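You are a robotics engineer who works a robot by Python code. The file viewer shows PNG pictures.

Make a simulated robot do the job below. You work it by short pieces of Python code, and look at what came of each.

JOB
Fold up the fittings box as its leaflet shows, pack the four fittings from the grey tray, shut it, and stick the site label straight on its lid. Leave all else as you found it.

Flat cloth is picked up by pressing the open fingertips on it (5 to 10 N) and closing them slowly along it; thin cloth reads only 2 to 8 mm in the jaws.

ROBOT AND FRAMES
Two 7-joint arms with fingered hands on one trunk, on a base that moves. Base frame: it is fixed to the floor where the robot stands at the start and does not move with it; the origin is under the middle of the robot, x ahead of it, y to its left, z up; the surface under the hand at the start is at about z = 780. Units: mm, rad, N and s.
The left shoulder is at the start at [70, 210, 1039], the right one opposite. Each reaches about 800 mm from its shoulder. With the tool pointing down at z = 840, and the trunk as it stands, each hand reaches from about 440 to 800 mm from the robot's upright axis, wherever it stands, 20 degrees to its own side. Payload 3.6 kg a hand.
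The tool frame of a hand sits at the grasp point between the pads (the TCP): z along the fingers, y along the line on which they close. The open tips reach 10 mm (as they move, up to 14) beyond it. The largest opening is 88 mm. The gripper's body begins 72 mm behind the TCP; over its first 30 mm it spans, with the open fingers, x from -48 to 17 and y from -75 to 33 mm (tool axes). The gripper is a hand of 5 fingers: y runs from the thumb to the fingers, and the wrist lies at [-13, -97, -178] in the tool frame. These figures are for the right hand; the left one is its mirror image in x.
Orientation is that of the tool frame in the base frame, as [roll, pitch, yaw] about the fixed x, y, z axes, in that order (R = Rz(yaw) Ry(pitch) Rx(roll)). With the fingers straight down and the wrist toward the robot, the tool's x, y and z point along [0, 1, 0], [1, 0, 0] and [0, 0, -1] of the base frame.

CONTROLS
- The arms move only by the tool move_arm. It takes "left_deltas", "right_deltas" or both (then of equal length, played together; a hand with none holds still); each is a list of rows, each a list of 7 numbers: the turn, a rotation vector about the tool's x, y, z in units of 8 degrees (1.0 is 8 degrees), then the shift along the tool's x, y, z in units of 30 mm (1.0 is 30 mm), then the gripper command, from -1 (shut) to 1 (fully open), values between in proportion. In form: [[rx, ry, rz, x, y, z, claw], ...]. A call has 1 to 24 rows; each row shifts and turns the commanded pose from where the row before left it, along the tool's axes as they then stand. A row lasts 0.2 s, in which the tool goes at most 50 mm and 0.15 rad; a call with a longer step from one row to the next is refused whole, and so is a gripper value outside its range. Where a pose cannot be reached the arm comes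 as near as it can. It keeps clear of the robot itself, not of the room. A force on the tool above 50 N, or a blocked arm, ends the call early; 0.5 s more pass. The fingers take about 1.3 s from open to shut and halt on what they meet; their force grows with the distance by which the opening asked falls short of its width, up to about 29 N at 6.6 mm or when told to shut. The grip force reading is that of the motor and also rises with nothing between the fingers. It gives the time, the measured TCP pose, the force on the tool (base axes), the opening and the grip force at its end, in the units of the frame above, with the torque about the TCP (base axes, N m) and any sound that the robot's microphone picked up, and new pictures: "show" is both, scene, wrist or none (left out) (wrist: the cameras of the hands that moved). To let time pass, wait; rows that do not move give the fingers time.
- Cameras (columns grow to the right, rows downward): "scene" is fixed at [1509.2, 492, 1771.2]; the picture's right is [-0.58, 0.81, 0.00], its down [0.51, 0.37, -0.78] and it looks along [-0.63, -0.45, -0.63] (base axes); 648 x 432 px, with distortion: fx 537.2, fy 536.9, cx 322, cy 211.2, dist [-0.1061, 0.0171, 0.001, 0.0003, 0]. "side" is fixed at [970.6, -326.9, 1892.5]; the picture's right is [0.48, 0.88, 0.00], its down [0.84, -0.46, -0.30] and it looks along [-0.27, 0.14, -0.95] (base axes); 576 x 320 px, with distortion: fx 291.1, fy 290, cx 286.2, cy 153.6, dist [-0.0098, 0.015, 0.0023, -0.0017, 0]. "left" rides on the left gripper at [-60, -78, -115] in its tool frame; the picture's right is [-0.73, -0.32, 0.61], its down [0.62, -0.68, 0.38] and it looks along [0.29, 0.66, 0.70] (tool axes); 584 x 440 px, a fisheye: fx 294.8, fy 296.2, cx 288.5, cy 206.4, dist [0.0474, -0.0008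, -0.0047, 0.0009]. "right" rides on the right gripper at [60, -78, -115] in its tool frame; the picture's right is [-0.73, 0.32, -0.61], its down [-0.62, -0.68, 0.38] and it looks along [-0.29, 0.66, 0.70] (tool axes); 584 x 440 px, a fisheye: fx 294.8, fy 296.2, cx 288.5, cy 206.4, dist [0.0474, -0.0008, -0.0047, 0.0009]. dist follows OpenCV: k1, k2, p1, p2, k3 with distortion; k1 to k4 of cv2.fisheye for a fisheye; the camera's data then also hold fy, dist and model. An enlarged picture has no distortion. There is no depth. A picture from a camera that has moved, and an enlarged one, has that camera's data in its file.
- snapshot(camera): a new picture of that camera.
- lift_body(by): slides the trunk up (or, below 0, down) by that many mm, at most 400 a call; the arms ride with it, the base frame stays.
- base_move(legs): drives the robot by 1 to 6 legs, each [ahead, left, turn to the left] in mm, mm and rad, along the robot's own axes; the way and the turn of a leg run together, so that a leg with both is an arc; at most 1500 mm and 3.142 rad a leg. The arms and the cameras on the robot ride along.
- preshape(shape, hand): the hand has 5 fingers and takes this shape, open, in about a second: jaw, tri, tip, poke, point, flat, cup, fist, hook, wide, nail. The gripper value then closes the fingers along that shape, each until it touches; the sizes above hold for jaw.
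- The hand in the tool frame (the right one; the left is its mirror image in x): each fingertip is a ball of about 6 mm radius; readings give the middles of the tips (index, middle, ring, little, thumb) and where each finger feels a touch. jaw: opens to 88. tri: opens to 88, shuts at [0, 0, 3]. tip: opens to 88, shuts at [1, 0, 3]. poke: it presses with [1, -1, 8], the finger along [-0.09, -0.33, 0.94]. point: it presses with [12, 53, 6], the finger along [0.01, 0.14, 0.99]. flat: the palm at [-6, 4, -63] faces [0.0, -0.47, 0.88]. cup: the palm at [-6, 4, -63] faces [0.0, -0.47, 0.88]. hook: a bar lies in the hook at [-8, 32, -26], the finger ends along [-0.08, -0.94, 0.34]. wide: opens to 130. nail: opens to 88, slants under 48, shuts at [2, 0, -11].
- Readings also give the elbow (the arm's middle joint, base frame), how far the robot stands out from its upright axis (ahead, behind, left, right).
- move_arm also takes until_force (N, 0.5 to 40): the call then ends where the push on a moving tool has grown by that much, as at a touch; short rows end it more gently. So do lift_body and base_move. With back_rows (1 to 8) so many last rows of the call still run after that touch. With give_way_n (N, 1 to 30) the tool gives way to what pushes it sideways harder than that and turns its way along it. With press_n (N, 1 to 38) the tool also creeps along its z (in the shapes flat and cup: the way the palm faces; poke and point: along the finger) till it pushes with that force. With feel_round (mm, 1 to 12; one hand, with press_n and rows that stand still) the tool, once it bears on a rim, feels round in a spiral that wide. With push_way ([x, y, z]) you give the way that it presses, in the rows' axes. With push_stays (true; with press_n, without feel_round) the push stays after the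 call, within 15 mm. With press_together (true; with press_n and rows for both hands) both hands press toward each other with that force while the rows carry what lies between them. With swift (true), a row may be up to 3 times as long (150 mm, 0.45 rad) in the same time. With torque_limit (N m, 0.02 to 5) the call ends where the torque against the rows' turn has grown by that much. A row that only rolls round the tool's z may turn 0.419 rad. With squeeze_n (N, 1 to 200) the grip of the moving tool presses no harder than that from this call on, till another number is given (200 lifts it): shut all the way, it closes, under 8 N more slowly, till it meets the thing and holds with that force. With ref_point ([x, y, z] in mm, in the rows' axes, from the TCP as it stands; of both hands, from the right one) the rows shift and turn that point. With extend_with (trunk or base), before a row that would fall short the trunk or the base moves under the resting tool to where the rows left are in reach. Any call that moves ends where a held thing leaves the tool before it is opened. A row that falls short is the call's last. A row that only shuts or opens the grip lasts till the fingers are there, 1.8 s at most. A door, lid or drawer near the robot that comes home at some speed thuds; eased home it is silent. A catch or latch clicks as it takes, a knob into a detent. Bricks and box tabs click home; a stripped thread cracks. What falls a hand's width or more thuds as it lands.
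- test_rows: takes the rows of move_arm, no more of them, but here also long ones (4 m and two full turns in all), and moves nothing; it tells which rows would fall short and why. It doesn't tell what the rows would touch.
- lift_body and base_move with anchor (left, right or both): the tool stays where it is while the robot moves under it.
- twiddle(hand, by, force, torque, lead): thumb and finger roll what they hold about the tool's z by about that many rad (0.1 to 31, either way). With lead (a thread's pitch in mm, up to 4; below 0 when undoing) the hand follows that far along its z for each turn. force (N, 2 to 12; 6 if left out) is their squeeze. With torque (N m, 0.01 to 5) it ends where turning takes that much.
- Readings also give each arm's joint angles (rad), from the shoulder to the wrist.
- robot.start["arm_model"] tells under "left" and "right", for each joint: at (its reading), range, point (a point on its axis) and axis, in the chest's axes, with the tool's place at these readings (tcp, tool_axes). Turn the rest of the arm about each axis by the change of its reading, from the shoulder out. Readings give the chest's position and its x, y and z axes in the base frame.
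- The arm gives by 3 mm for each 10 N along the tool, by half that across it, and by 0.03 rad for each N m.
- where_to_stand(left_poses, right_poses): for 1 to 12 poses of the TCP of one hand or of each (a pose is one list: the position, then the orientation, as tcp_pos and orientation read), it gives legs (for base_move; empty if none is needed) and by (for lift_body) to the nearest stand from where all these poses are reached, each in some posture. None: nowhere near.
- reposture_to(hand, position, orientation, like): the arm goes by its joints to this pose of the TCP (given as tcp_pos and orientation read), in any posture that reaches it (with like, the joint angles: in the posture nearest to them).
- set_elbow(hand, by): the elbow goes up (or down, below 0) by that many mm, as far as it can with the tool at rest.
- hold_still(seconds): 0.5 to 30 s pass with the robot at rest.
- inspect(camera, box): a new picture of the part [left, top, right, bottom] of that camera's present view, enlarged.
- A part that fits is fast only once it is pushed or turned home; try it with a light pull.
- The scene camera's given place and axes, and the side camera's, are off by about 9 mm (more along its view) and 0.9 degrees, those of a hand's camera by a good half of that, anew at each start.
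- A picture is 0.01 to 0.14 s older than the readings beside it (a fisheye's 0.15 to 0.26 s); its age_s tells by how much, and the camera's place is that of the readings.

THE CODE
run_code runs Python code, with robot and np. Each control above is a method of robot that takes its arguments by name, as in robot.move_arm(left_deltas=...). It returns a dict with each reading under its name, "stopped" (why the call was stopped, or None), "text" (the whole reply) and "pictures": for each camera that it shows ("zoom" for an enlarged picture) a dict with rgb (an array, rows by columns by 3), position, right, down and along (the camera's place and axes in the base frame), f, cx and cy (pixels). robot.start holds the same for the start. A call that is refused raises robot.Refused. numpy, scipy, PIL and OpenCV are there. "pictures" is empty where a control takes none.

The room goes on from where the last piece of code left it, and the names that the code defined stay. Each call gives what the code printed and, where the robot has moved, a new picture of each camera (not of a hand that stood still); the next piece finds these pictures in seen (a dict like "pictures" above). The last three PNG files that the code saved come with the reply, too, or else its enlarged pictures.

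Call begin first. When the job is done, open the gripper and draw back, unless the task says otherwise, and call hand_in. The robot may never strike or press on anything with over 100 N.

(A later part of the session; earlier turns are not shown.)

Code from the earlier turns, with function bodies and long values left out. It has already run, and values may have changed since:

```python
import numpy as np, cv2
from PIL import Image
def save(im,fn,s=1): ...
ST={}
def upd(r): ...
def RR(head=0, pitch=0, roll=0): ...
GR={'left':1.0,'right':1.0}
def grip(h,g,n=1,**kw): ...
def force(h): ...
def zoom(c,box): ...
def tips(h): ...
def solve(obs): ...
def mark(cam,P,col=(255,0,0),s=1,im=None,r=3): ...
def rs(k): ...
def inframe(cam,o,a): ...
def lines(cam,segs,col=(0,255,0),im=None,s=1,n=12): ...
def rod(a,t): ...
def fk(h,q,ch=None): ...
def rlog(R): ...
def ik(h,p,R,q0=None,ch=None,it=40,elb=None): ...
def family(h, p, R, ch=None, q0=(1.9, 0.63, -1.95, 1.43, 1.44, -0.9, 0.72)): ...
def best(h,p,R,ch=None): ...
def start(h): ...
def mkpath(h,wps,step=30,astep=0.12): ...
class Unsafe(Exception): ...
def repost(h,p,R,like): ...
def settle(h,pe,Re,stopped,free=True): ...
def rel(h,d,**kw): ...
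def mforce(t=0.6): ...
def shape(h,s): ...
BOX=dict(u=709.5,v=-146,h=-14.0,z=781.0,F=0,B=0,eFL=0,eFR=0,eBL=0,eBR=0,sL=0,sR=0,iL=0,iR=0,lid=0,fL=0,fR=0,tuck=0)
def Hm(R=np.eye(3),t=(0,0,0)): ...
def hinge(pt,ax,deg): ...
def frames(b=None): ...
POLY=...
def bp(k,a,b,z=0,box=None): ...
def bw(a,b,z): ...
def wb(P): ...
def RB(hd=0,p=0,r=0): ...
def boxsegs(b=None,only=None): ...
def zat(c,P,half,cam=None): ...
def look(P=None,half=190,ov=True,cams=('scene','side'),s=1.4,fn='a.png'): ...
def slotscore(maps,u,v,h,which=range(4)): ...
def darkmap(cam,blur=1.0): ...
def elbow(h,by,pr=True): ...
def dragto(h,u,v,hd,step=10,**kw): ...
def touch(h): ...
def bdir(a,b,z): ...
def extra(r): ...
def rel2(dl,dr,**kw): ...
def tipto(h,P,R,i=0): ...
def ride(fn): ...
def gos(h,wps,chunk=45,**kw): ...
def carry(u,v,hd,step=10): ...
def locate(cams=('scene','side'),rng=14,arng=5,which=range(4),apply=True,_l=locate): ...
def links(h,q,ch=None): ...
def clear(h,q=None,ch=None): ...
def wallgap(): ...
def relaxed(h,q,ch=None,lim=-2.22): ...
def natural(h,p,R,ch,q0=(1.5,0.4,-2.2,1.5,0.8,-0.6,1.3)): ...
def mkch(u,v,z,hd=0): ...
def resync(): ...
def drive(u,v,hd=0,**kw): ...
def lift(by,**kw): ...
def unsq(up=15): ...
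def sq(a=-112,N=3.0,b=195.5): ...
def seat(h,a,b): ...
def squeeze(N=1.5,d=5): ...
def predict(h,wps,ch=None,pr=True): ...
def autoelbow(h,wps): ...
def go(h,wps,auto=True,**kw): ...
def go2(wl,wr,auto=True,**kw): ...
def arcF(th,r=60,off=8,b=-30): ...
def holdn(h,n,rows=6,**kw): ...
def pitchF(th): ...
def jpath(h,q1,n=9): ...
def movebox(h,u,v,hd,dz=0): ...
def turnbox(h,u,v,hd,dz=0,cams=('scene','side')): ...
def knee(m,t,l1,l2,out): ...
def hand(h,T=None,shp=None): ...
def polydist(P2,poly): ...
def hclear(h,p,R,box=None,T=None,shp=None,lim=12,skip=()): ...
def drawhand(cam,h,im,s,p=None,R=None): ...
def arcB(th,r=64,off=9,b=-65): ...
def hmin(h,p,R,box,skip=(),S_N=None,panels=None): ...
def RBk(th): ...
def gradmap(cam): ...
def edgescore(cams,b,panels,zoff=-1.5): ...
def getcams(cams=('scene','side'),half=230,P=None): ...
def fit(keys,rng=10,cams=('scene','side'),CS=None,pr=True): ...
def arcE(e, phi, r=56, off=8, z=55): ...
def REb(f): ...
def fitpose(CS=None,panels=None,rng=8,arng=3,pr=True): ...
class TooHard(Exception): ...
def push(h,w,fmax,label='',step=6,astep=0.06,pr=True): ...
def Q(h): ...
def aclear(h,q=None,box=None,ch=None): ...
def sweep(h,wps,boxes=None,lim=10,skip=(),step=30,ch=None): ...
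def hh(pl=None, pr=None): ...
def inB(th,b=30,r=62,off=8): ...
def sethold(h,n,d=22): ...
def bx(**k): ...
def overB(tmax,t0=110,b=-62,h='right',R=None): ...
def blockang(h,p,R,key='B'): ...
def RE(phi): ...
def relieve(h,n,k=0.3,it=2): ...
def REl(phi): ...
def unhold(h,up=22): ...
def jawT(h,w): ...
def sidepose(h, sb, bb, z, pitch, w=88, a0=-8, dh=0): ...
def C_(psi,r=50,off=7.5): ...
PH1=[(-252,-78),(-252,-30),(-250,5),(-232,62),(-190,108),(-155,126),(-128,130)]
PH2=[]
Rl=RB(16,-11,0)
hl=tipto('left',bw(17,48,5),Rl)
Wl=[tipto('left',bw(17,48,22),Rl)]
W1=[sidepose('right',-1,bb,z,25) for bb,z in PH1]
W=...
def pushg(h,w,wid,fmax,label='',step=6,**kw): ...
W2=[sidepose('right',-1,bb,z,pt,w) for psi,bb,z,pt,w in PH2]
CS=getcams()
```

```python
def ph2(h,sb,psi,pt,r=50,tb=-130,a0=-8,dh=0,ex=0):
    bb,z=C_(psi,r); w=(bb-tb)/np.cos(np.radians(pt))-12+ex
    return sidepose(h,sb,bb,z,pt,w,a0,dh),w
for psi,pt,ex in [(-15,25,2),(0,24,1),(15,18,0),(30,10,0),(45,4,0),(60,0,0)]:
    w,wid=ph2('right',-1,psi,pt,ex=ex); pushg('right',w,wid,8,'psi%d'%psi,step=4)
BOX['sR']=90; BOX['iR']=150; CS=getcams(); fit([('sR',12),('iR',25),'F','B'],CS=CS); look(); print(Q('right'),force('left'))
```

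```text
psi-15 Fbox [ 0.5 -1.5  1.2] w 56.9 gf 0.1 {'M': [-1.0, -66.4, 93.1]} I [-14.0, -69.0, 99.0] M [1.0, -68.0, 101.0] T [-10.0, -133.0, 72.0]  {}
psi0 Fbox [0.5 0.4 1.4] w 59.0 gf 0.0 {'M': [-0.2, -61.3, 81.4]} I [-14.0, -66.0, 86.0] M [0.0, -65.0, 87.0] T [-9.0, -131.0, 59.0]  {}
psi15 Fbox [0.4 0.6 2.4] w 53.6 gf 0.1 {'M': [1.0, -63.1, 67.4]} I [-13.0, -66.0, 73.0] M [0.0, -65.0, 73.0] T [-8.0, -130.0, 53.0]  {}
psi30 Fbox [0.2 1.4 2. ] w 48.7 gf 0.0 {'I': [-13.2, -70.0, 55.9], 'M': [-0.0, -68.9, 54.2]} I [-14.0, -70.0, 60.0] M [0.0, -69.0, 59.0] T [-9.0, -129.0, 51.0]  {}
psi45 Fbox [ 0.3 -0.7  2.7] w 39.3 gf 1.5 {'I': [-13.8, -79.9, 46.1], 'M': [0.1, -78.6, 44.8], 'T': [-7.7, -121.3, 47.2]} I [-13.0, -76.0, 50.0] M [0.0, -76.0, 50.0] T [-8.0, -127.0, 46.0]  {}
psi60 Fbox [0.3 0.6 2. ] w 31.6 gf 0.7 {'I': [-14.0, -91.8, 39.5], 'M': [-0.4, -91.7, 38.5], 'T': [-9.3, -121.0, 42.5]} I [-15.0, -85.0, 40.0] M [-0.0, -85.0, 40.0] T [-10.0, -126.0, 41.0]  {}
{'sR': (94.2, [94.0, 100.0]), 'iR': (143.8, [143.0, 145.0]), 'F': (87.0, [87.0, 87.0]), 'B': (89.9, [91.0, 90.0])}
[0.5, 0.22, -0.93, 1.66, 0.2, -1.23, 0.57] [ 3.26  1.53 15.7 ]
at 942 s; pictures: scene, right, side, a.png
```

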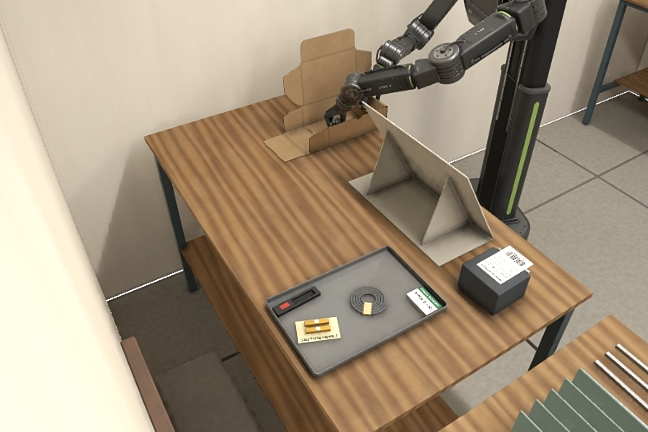

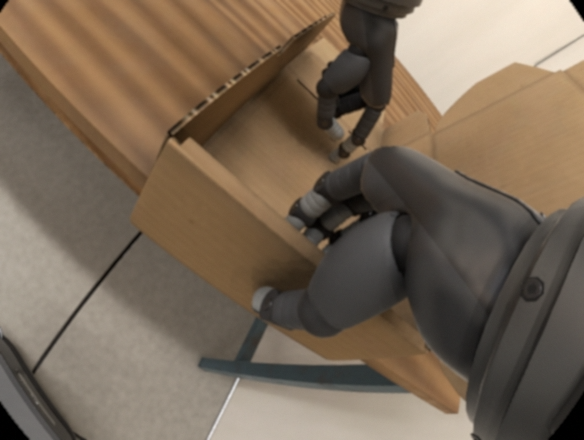

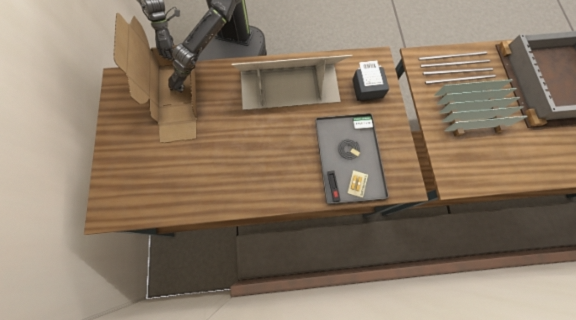

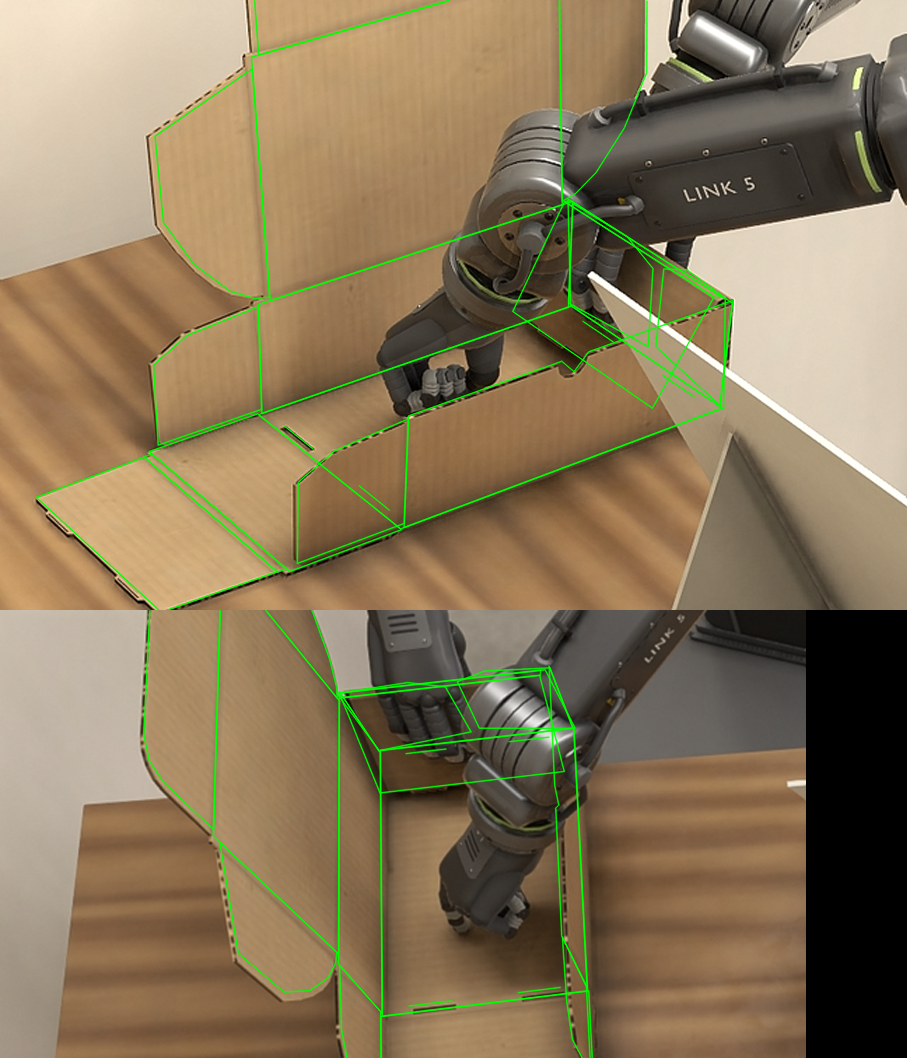

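```python
LOG=[]
if '_upd0' not in globals(): _upd0=upd
def upd(r):
    t=r.get('text','') if isinstance(r,dict) else ''
    for ln in t.split('\n'):
        if any(k in ln.lower() for k in ('click','thud','crack','sound','hear','tear','rip ')): LOG.append((r.get('t'),ln[-200:])); print('   SOUND',r.get('t'),ln[-200:])
    return _upd0(r)
for psi in (70,78,84,90):
    w,wid=ph2('right',-1,psi,0,r=53,tb=-129); pushg('right',w,wid,9,'psi%d'%psi,step=3)
BOX['sR']=91; BOX['iR']=177; CS=getcams(); look(); print(force('left'))
```

```text
psi70 Fbox [-1.2 -0.6  2.1] w 25.4 gf 0.9 {'I': [-15.1, -98.3, 32.9], 'M': [-0.1, -98.0, 32.5], 'T': [-9.1, -122.7, 35.7]} I [-14.0, -90.0, 33.0] M [2.0, -91.0, 33.0] T [-8.0, -127.0, 33.0]  {}
psi78 Fbox [-0.   1.8  6.7] w 21.8 gf 13.0 {'I': [-14.2, -98.5, 30.4], 'M': [-1.4, -97.9, 30.7], 'R': [13.2, -99.0, 33.4], 'T': [-9.2, -121.2, 32.0]} I [-14.0, -95.0, 31.0] M [1.0, -94.0, 31.0] T [-10.0, -126.0, 32.0]  {}
psi84 Fbox [-0.3  3.9  7.8] w 18.8 gf 21.7 {'I': [-13.0, -98.6, 31.7], 'M': [0.4, -98.6, 30.5], 'R': [13.5, -99.3, 33.7], 'L': [27.7, -102.2, 44.8], 'T': [-8.4, -122.6, 33.3]} I [-13.0, -96.0, 33.0] M [0.0, -95.0, 32.0] T [-9.0, -125.0, 33.0]  {}
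psi90 Fbox [-0.3 -2.4  4.5] w 13.9 gf 28.3 {'I': [-17.4, -105.3, 32.1], 'M': [0.2, -105.2, 31.6], 'R': [13.4, -106.4, 34.7], 'L': [26.6, -108.0, 43.3], 'T': [-8.7, -124.3, 33.9]} I [-16.0, -109.0, 31.0] M [1.0, -108.0, 31.0] T [-9.0, -124.0, 32.0]  {}
[ 2.93  0.3  15.5 ]
at 948 s; pictures: scene, right, left, side, a.png
```

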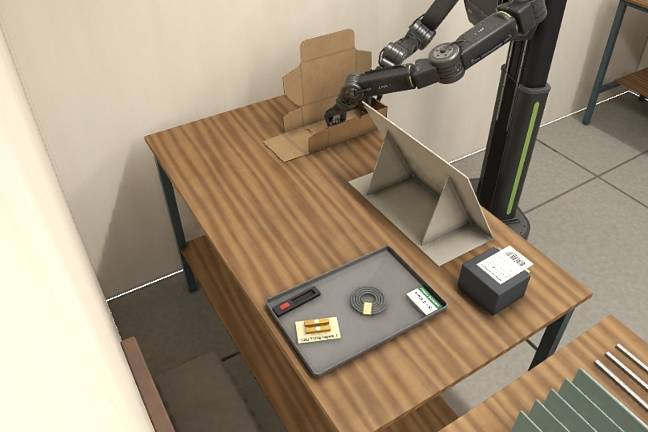

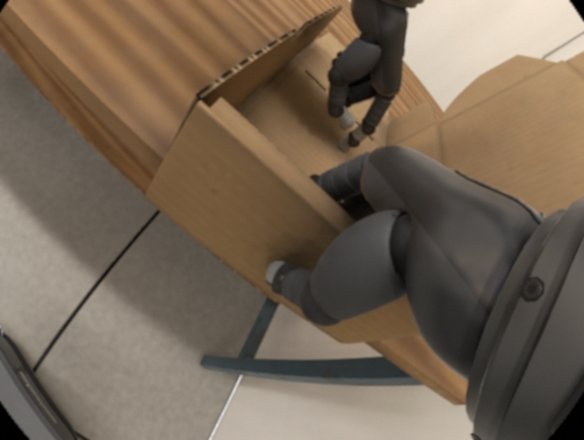

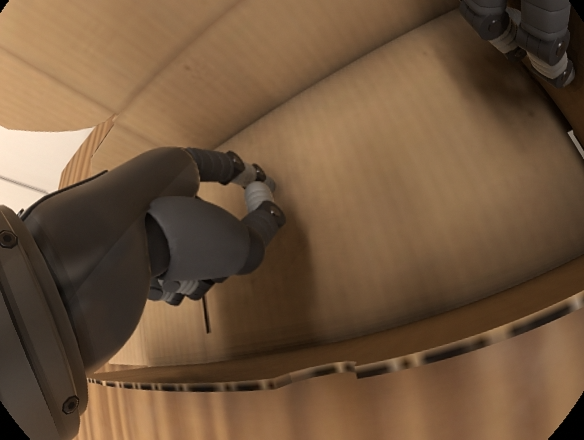

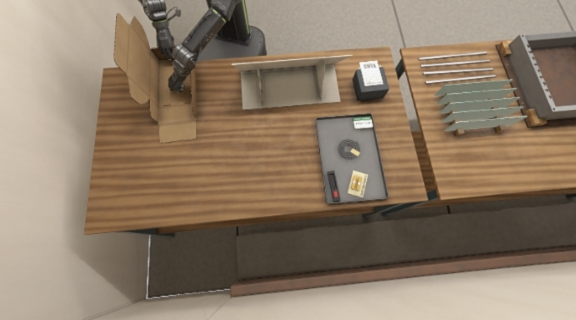

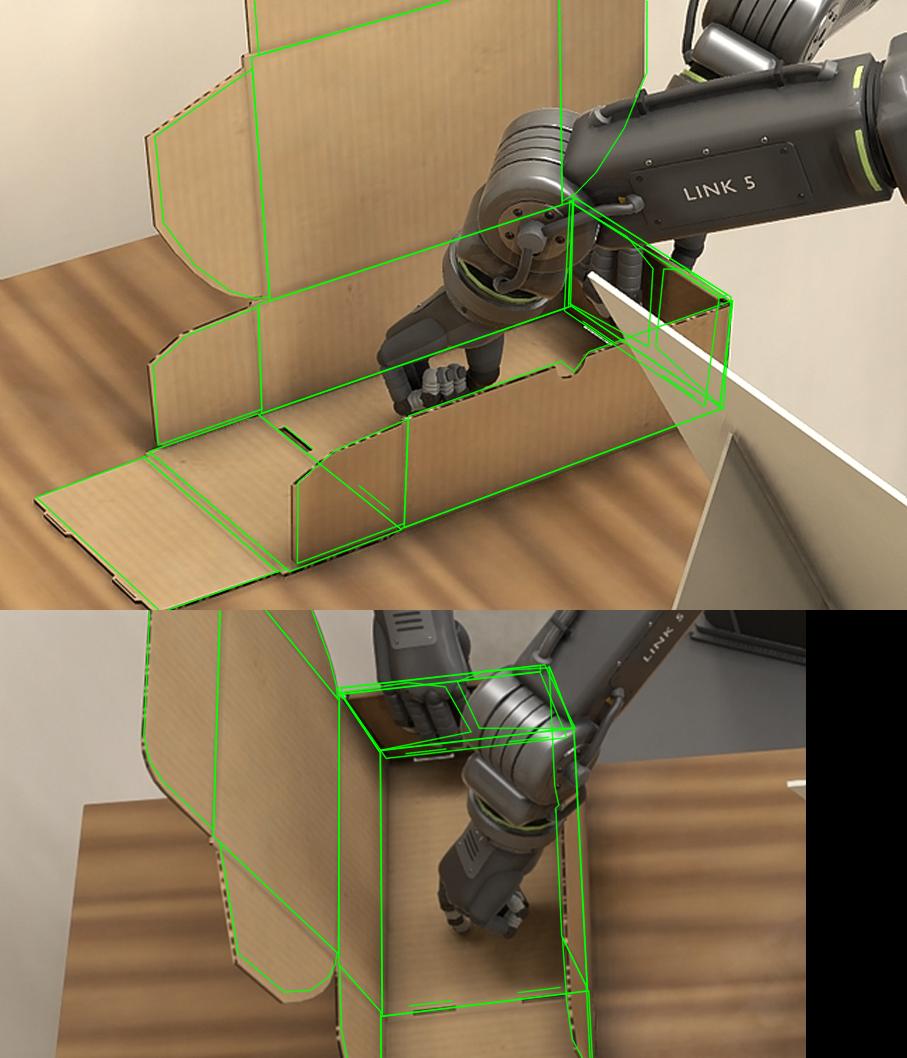

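```python
r=upd(robot.hold_still(seconds=1.0)); print(r['text'][:1500])
z1=zat('side',bw(35,-112,10),55); z2=zat('scene',bw(35,-112,10),55); z3=zoom('left',[440,0,584,220])
ims=[Image.fromarray(z['rgb']) for z in (z1,z2,z3)]
for i,im in enumerate(ims): save(im,'z%d.png'%i,1.5)
```

```text
t: 949.0
left_tcp_pos: [179.2, -381.7, 796.5]
left_orientation: [-2.977, -0.001, -0.081]
left_force: [2.9, -1.2, 14.6]
left_mean force: [2.95, -1.11, 15.04]
left_still pressing with: 15
left_moment: [-0.83, 0.17, 0.2]
left_grip_width: 80.9
left_gripper_force: 0.1
left_shape: point
left_fingertips: [[-12.1, 51.6, 0.1], [8.3, -6.7, -48.2], [21.3, -7.6, -51.7], [30.8, -9.6, -56.1], [-15.1, 25.5, -22.1]]
left_touch: [[-11.7, 58.6, 3.8], -, -, -, -]
left_joint angles: [1.105, 0.321, -1.47, 0.801, 1.518, -0.792, -0.504]
left_elbow: [85.3, -61.8, 1092.4]
right_tcp_pos: [16.3, -351.8, 814.8]
right_orientation: [3.139, -0.006, 1.217]
right_force: [0.4, 0.1, 5.6]
right_mean force: [-1.01, 0.44, 5.86]
right_moment: [0.01, -0.01, 0.08]
right_grip_width: 11.8
right_gripper_force: 16.8
right_shape: jaw
right_fingertips: [[5.7, 9.8, 2.3], [-8.9, 10.2, 1.1], [-23.2, 10.5, -1.2], [-34.8, 10.3, -10.6], [-0.3, -7.0, -0.1]]
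right_touch: [[4.7, 5.3, 2.3], [-9.5, 5.5, 1.5], [-23.6, 6.2, -1.4], [-35.1, 6.2, -11.0], [0.2, -3.0, -0.2]]
right_joint angles: [0.464, 0.239, -0.939, 1.682, 0.18, -1.208, 0.581]
right_elbow: [-367.1, -372.9, 964.3]
trunk travel left (down, up): [-762.0, 178.0]
robot x, y, heading: [-348.5, -32.7, -0.766]
stands out: [684.0, 267.0, 346.0, 329.0]
chest position: [-346.5, -30.4, 1224.9]
chest axes: [[0.7197, -0.6942, -0.0005], [0.6942, 0.7197, -0.0003], [0.0006, -0.0002, 1.0]]
at 949 s; pictures: scene, side, z0.png, z1.png, z2.png
```

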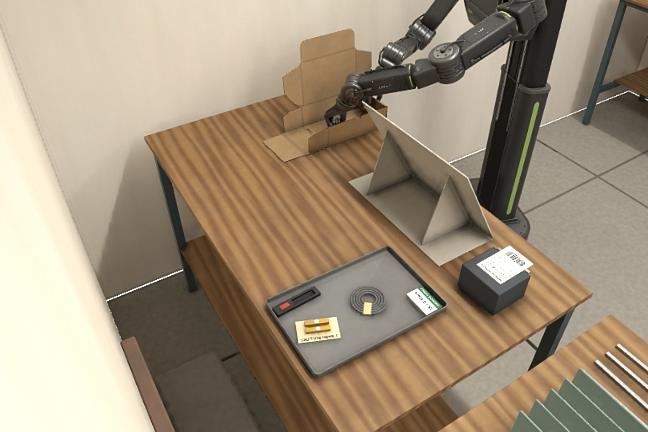

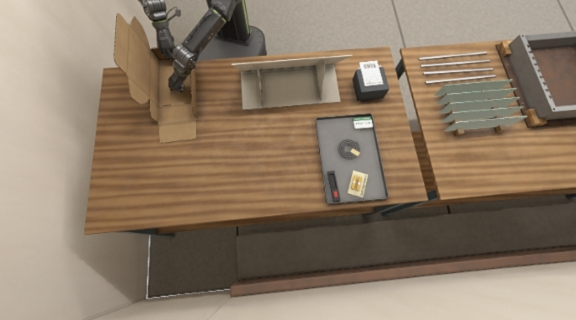

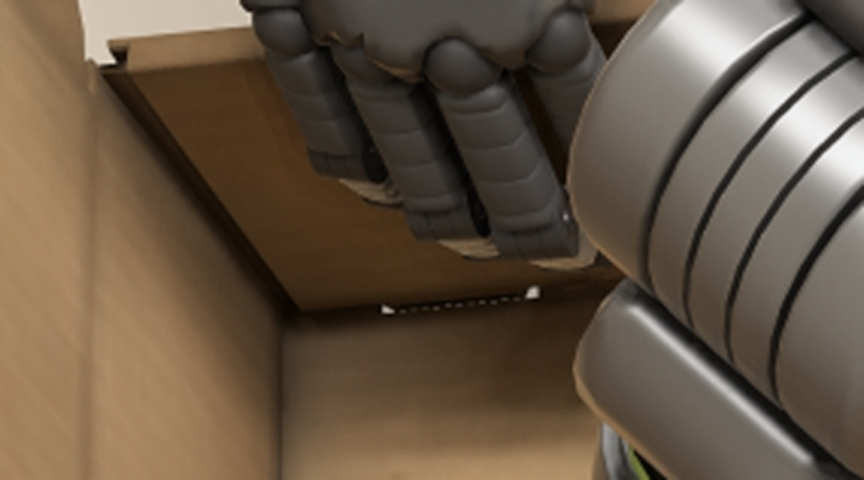

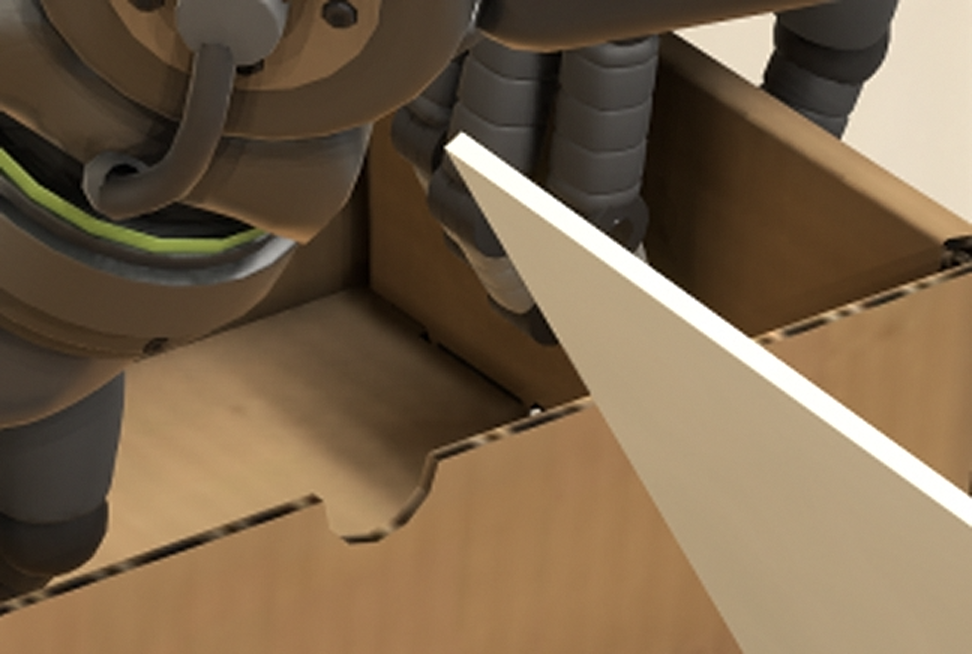

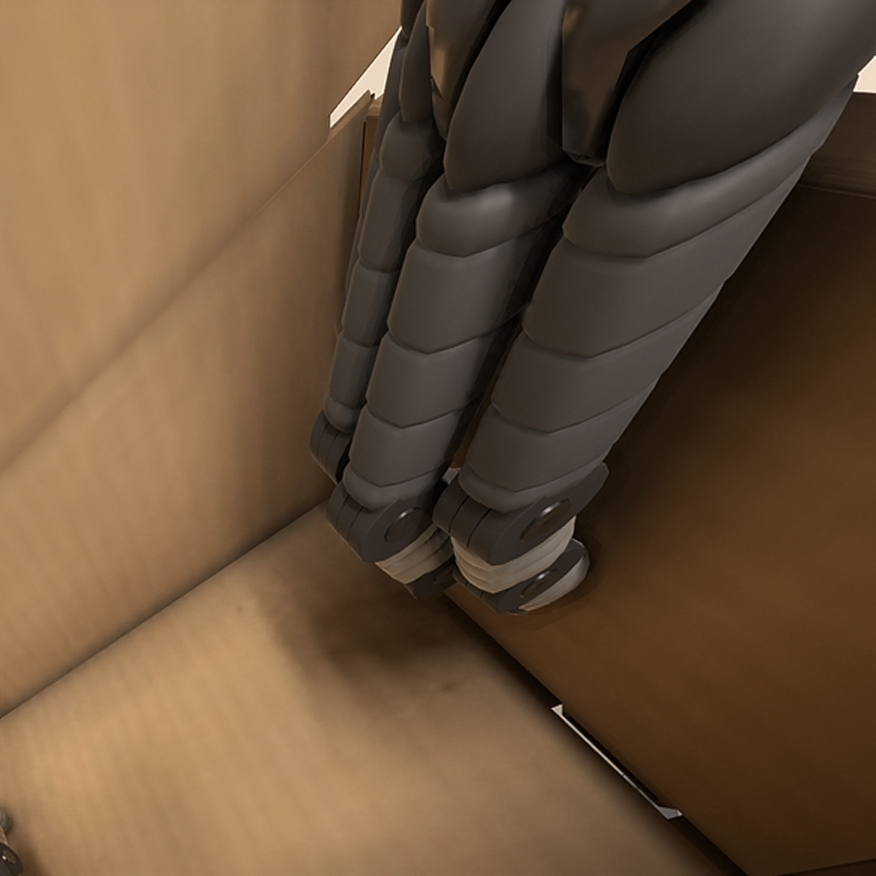

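```python
r=upd(robot.move_arm(right_deltas=[[0,0,0,0,0,0,-1]]*5)); GR['right']=-1
print([l for l in r['text'].split('\n') if l.startswith('right_g') or l.startswith('right_t') or not any(l.startswith(k) for k in ('left_','right_','t:','trunk','robot','stands','chest'))])
r=upd(robot.move_arm(right_deltas=[[0,0,0,0,0,0,-0.2]]*4)); GR['right']=-0.2
print([l for l in r['text'].split('\n') if l.startswith('right_g') or l.startswith('right_t') or not any(l.startswith(k) for k in ('left_','right_','t:','trunk','robot','stands','chest'))])
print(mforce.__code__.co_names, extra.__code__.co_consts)
z1=zat('side',bw(10,-112,10),90); z3=zoom('left',[440,0,584,220])
for i,z in enumerate((z1,z3)): save(Image.fromarray(z['rgb']),'z%d.png'%i,1.5)
```

```text
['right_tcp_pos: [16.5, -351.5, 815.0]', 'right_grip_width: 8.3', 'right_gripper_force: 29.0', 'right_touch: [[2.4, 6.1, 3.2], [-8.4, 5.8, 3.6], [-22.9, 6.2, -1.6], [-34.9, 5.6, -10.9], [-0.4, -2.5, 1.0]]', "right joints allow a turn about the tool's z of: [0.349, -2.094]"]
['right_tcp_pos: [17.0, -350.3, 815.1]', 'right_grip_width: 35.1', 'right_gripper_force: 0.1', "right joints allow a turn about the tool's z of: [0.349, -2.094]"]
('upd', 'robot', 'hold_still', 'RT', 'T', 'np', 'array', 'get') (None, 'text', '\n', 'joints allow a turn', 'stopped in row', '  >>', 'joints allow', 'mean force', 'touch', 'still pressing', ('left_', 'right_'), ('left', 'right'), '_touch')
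at 953 s; pictures: scene, right, left, side, z0.png, z1.png
```

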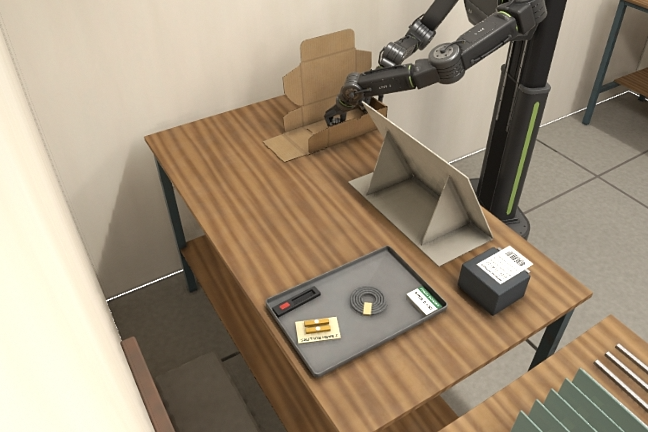

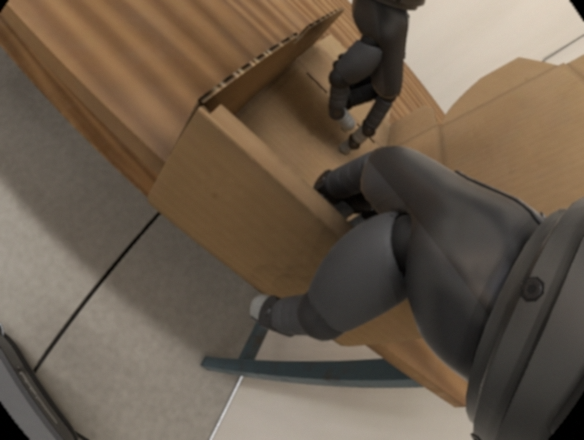

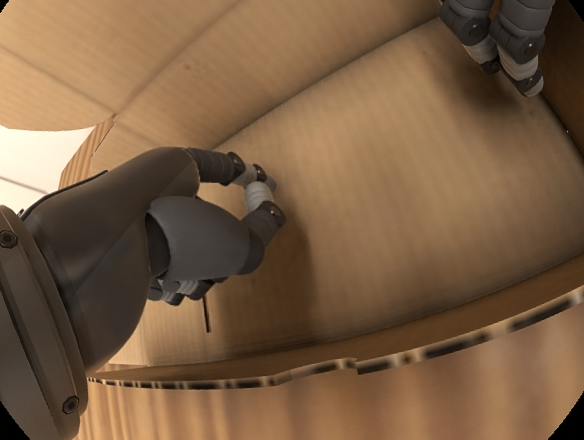

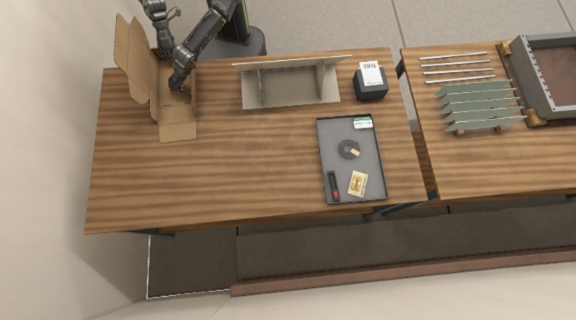

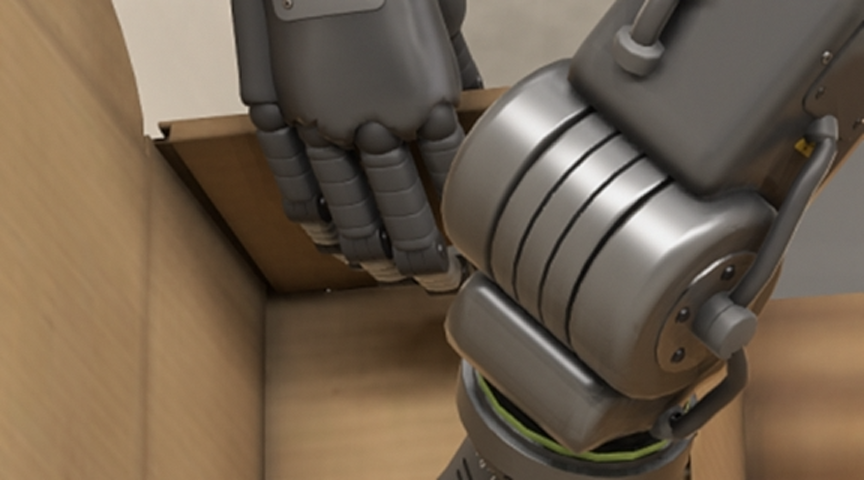

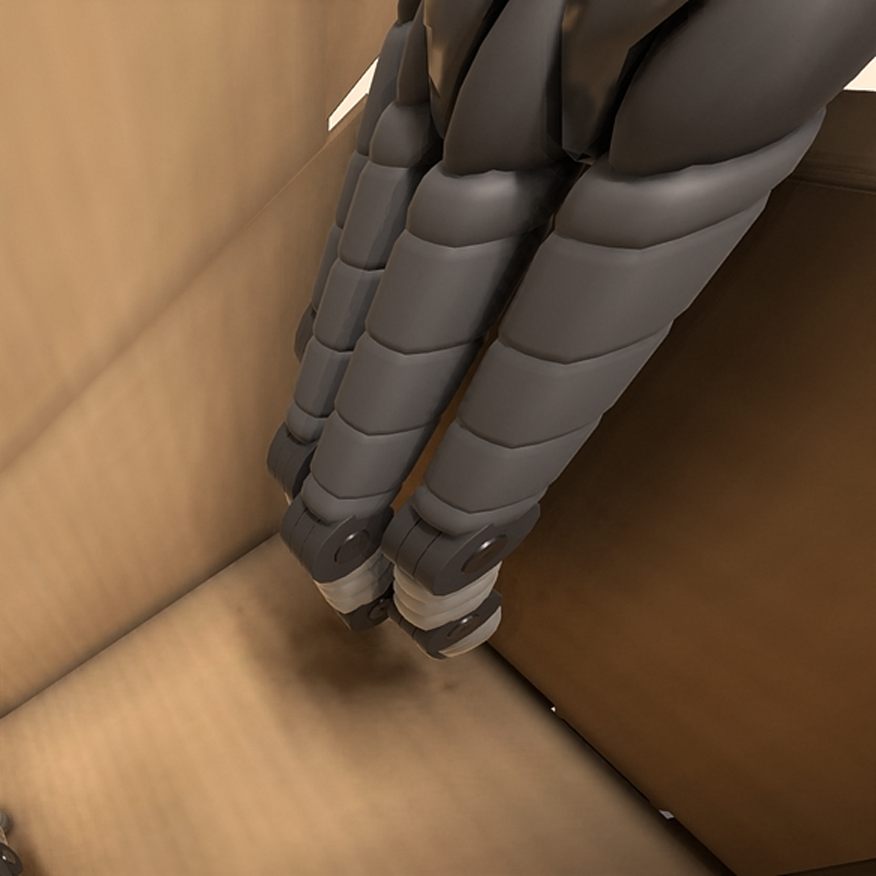

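```python
BOX.update(sR=90,iR=180,eFR=90,eBR=90)
unhold('left')
go('left',[tipto('left',bw(5,40,130),RB(20,0,0)),tipto('left',bw(-120,-60,170),RB(40,12,0)),(np.array([20,-20,1000.]),RR(-25,15,0))],quiet=True)
CS=getcams(); fitpose(CS); fit(['F','B','sR','lid'],CS=CS); look()
def boxat(u,v,h):
    b=dict(BOX); b.update(u=u,v=v,h=h); return b
def inbox(b,a,bb,z,hd,pt=0,rl=0):
    t=np.radians(b['h']); return np.array([b['u']+a*np.cos(t)-bb*np.sin(t),b['v']+a*np.sin(t)+bb*np.cos(t),b['z']+z]),RR(b['h']+hd,pt,rl)
def leafgap(b):
    P=np.array([bp(k,x,y,0,b) for k in POLY for x,y in POLY[k]])
    d=np.hypot(np.maximum(255-P[:,0],0)+np.maximum(P[:,0]-445,0),np.maximum(-35-P[:,1],0)); return round(d.min())
path=[(272,-318,-87),(285,-345,-65),(290,-370,-42),(290,-375,-20)]
for st in [(-306,-169,1225,-20),(-280,-230,1260,0),(-250,-260,1280,10)]:
    ch=mkch(*st); q=np.array(ST['right_joint angles']); print(st)
    for c in path:
        b=boxat(*c); w=inbox(b,-10,-119,42,90)
        q,e=ik('right',*w,q,ch=ch,it=100); print('  ',c,np.round(q,2),round(e,3),clear('right',q,ch),aclear('right',q,b,ch),leafgap(b))
```

```text
unhold [ 0.88 -0.27  3.1 ]
Traceback (most recent call last):
  File "code140", line 3, in <module>
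    go('left',[tipto('left',bw(5,40,130),RB(20,0,0)),tipto('left',bw(-120,-60,170),RB(40,12,0)),(np.array([20,-20,1000.]),RR(-25,15,0))],quiet=True)
    ~~^^^^^^^^^^^^^^^^^^^^^^^^^^^^^^^^^^^^^^^^^^^^^^^^^^^^^^^^^^^^^^^^^^^^^^^^^^^^^^^^^^^^^^^^^^^^^^^^^^^^^^^^^^^^^^^^^^^^^^^^^^^^^^^^^^^^^^^^^^^^^^
Unsafe: left clearance 124 err 0.3743662858394646
at 960 s; pictures: scene, left, side
```

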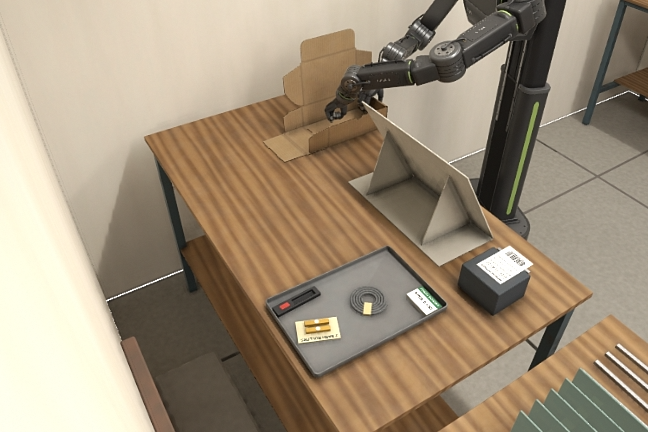

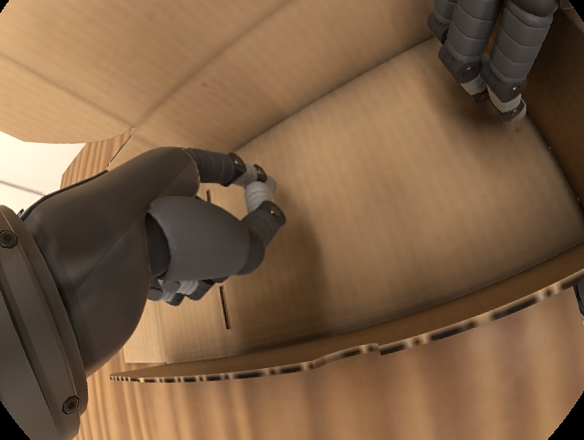

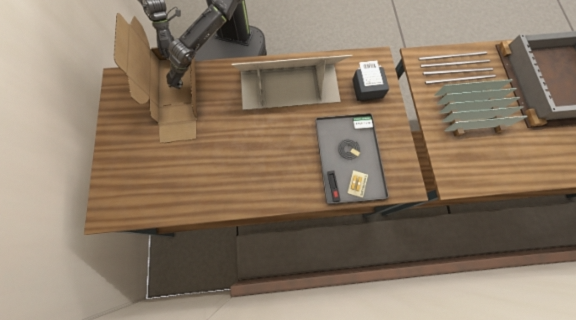

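```python
W=[tipto('left',bw(5,40,130),RB(20,0,0)),tipto('left',bw(-120,-60,140),RB(40,14,0)),(np.array([90,-40,880.]),RR(-30,24,0))]
sweep('left',W); go('left',W,quiet=True)
CS=getcams(); fitpose(CS); fit(['F','B','sR','lid'],CS=CS); look()
def boxat(u,v,h):
    b=dict(BOX); b.update(u=u,v=v,h=h); return b
def inbox(b,a,bb,z,hd,pt=0,rl=0):
    t=np.radians(b['h']); return np.array([b['u']+a*np.cos(t)-bb*np.sin(t),b['v']+a*np.sin(t)+bb*np.cos(t),b['z']+z]),RR(b['h']+hd,pt,rl)
def leafgap(b):
    P=np.array([bp(k,x,y,0,b) for k in POLY for x,y in POLY[k]])
    d=np.hypot(np.maximum(255-P[:,0],0)+np.maximum(P[:,0]-445,0),np.maximum(-35-P[:,1],0)); return round(d.min())
path=[(272,-318,-87),(285,-345,-65),(290,-370,-42),(290,-375,-20)]
for st in [(-306,-169,1225,-20),(-280,-230,1260,0),(-250,-260,1280,10)]:
    ch=mkch(*st); q=np.array(ST['right_joint angles']); print(st)
    for c in path:
        b=boxat(*c); w=inbox(b,-10,-119,42,90)
        q,e=ik('right',*w,q,ch=ch,it=100); print('  ',c,np.round(q,2),round(e,3),clear('right',q,ch),aclear('right',q,b,ch),leafgap(b))
```

```text
0 [1.22, 0.64, -1.45, 1.39, 1.37, -0.79, -0.1] e0.000 [124, 426, 154] (125, 'F') {}
1 [0.8, 1.2, -1.33, 2.23, 0.32, -0.7, 1.0] e0.000 [140, 457, 199] (191, 'F') {}
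2 [0.22, 1.51, -1.36, 2.45, -0.81, -0.93, 1.93] e0.000 [147, 573, 199] (247, 'F') {}
pose [ 275.18 -317.09  -87.8 ] [np.float64(57.4), np.float64(57.4), np.float64(57.2)]
{'F': (87.0, [88.0, 86.0]), 'B': (90.7, [91.0, 90.0]), 'sR': (91.5, [90.0, 93.0]), 'lid': (-6.4, [-7.0, -6.0])}
(-306, -169, 1225, -20)
   (272, -318, -87) [ 0.46  0.25 -0.93  1.72  0.17 -1.25  0.59] 0.001 {'leaf': 278, 'wall': 160, 'table': 151} (50, 'fR') 191
   (285, -345, -65) [ 0.62  0.44 -0.94  1.58  0.72 -1.    0.05] 0.0 {'leaf': 340, 'wall': 97, 'table': 139} (50, 'fR') 140
   (290, -370, -42) [ 0.82  0.44 -0.96  1.18  1.32 -1.   -0.78] 0.0 {'leaf': 399, 'wall': 86, 'table': 129} (50, 'fR') 74
   (290, -375, -20) [ 1.11  0.11 -0.94  0.28  1.57 -1.26 -1.65] 0.016 {'leaf': 425, 'wall': 99, 'table': 129} (54, 'fR') 48
(-280, -230, 1260, 0)
   (272, -318, -87) [ 0.2   0.45 -0.83  1.94 -0.04 -1.3   0.89] 0.0 {'leaf': 278, 'wall': 101, 'table': 151} (41, 'fR') 191
   (285, -345, -65) [ 0.29  0.76 -0.83  1.9   0.44 -0.93  0.48] 0.0 {'leaf': 340, 'wall': 22, 'table': 139} (50, 'fR') 140
   (290, -370, -42) [ 0.55  0.94 -1.02  1.64  1.2  -0.67 -0.34] 0.0 {'leaf': 399, 'wall': -9, 'table': 129} (50, 'fR') 74
   (290, -375, -20) [ 0.7   0.82 -1.01  1.25  1.69 -0.94 -1.16] 0.0 {'leaf': 427, 'wall': 15, 'table': 128} (50, 'fR') 48
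(-250, -260, 1280, 10)
   (272, -318, -87) [ 0.03  0.52 -0.8   2.03 -0.18 -1.32  1.07] 0.0 {'leaf': 278, 'wall': 75, 'table': 151} (35, 'fR') 191
   (285, -345, -65) [ 0.06  0.89 -0.78  2.04  0.21 -0.89  0.78] 0.0 {'leaf': 340, 'wall': -9, 'table': 139} (50, 'fR') 140
   (290, -370, -42) [ 0.37  1.16 -1.06  1.83  0.91 -0.46  0.08] 0.0 {'leaf': 399, 'wall': -42, 'table': 129} (50, 'fR') 74
   (290, -375, -20) [ 0.58  1.11 -1.17  1.52  1.82 -0.62 -1.07] 0.0 {'leaf': 427, 'wall': -29, 'table': 128} (50, 'fR') 48
at 964 s; pictures: scene, left, side, a.png
```

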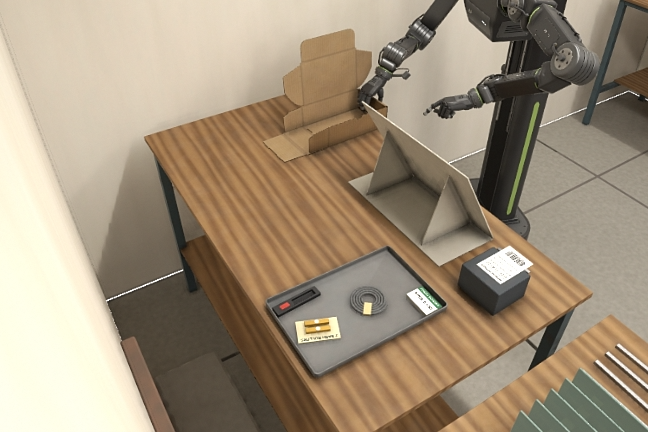

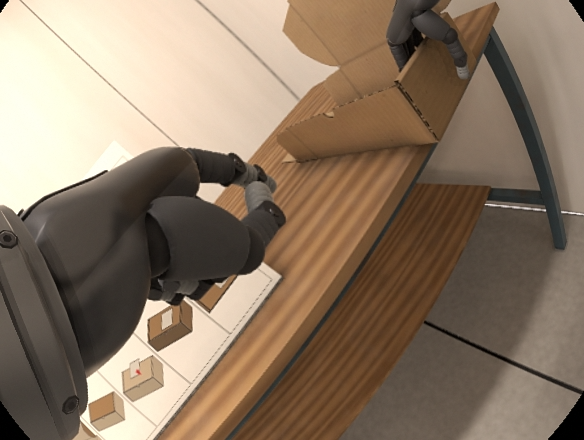

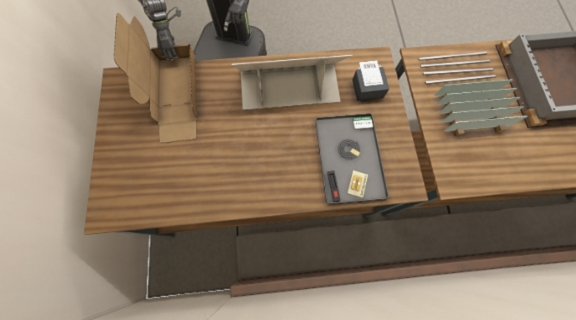

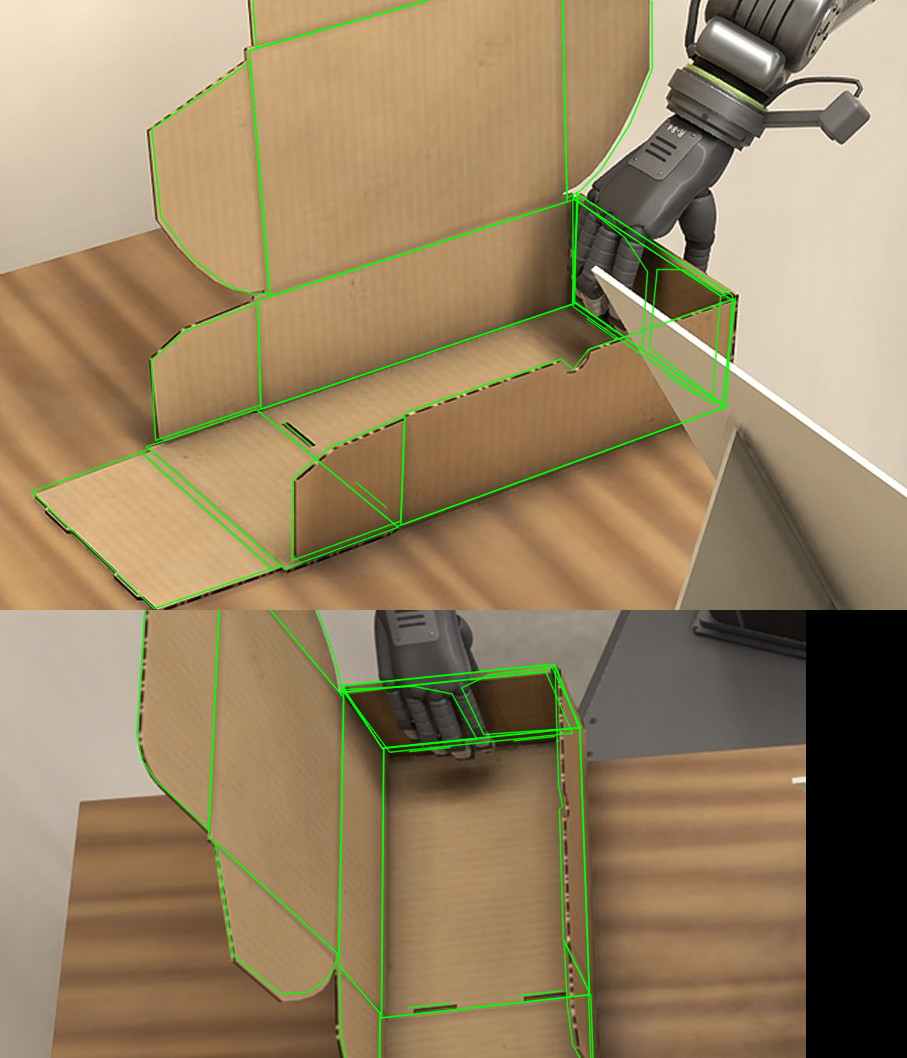

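```python
BOX['sR']=90
go('right',[inbox(BOX,-10,-119,42,90)],quiet=True,step=6)
grip('right',-1,n=3); print(ST['right_grip_width'],touch('right'),force('right'))
resync()
def slide(h,cs,step=8,astep=0.05):
    W=[movebox(h,*c,0) for c in cs]; go(h,W,quiet=True,step=step,astep=astep); BOX.update(u=cs[-1][0],v=cs[-1][1],h=cs[-1][2]); print(force(h),Q(h),clear(h))
slide('right',[(279,-328,-78),(285,-345,-65)])
CS=getcams(); fitpose(CS,arng=6)
slide('right',[(287,-358,-52),(288,-366,-42),(288,-368,-33)])
CS=getcams(); fitpose(CS,arng=6); look()
```

```text
4.5 {'I': [-17.1, -115.7, 39.8], 'M': [-3.2, -117.1, 40.9], 'R': [11.0, -118.9, 43.2], 'L': [22.6, -121.5, 53.5], 'T': [-12.8, -125.7, 40.4]} [ 1.02 -0.1  -0.2 ]
[-0.87  0.49  1.4 ] [0.61, 0.44, -0.92, 1.58, 0.72, -1.0, 0.03] {'leaf': 342, 'wall': 100, 'table': 142}
pose [ 292.15 -375.06  -79.93] [np.float64(32.2), np.float64(50.5), np.float64(59.2)]
[-0.45  0.78  2.  ] [0.97, 0.24, -0.9, 0.69, 1.49, -1.28, -1.45] {'leaf': 411, 'wall': 114, 'table': 129}
pose [ 287.61 -368.43  -31.36] [np.float64(70.0), np.float64(66.4), np.float64(70.4)]
at 975 s; pictures: scene, right, side, a.png
```

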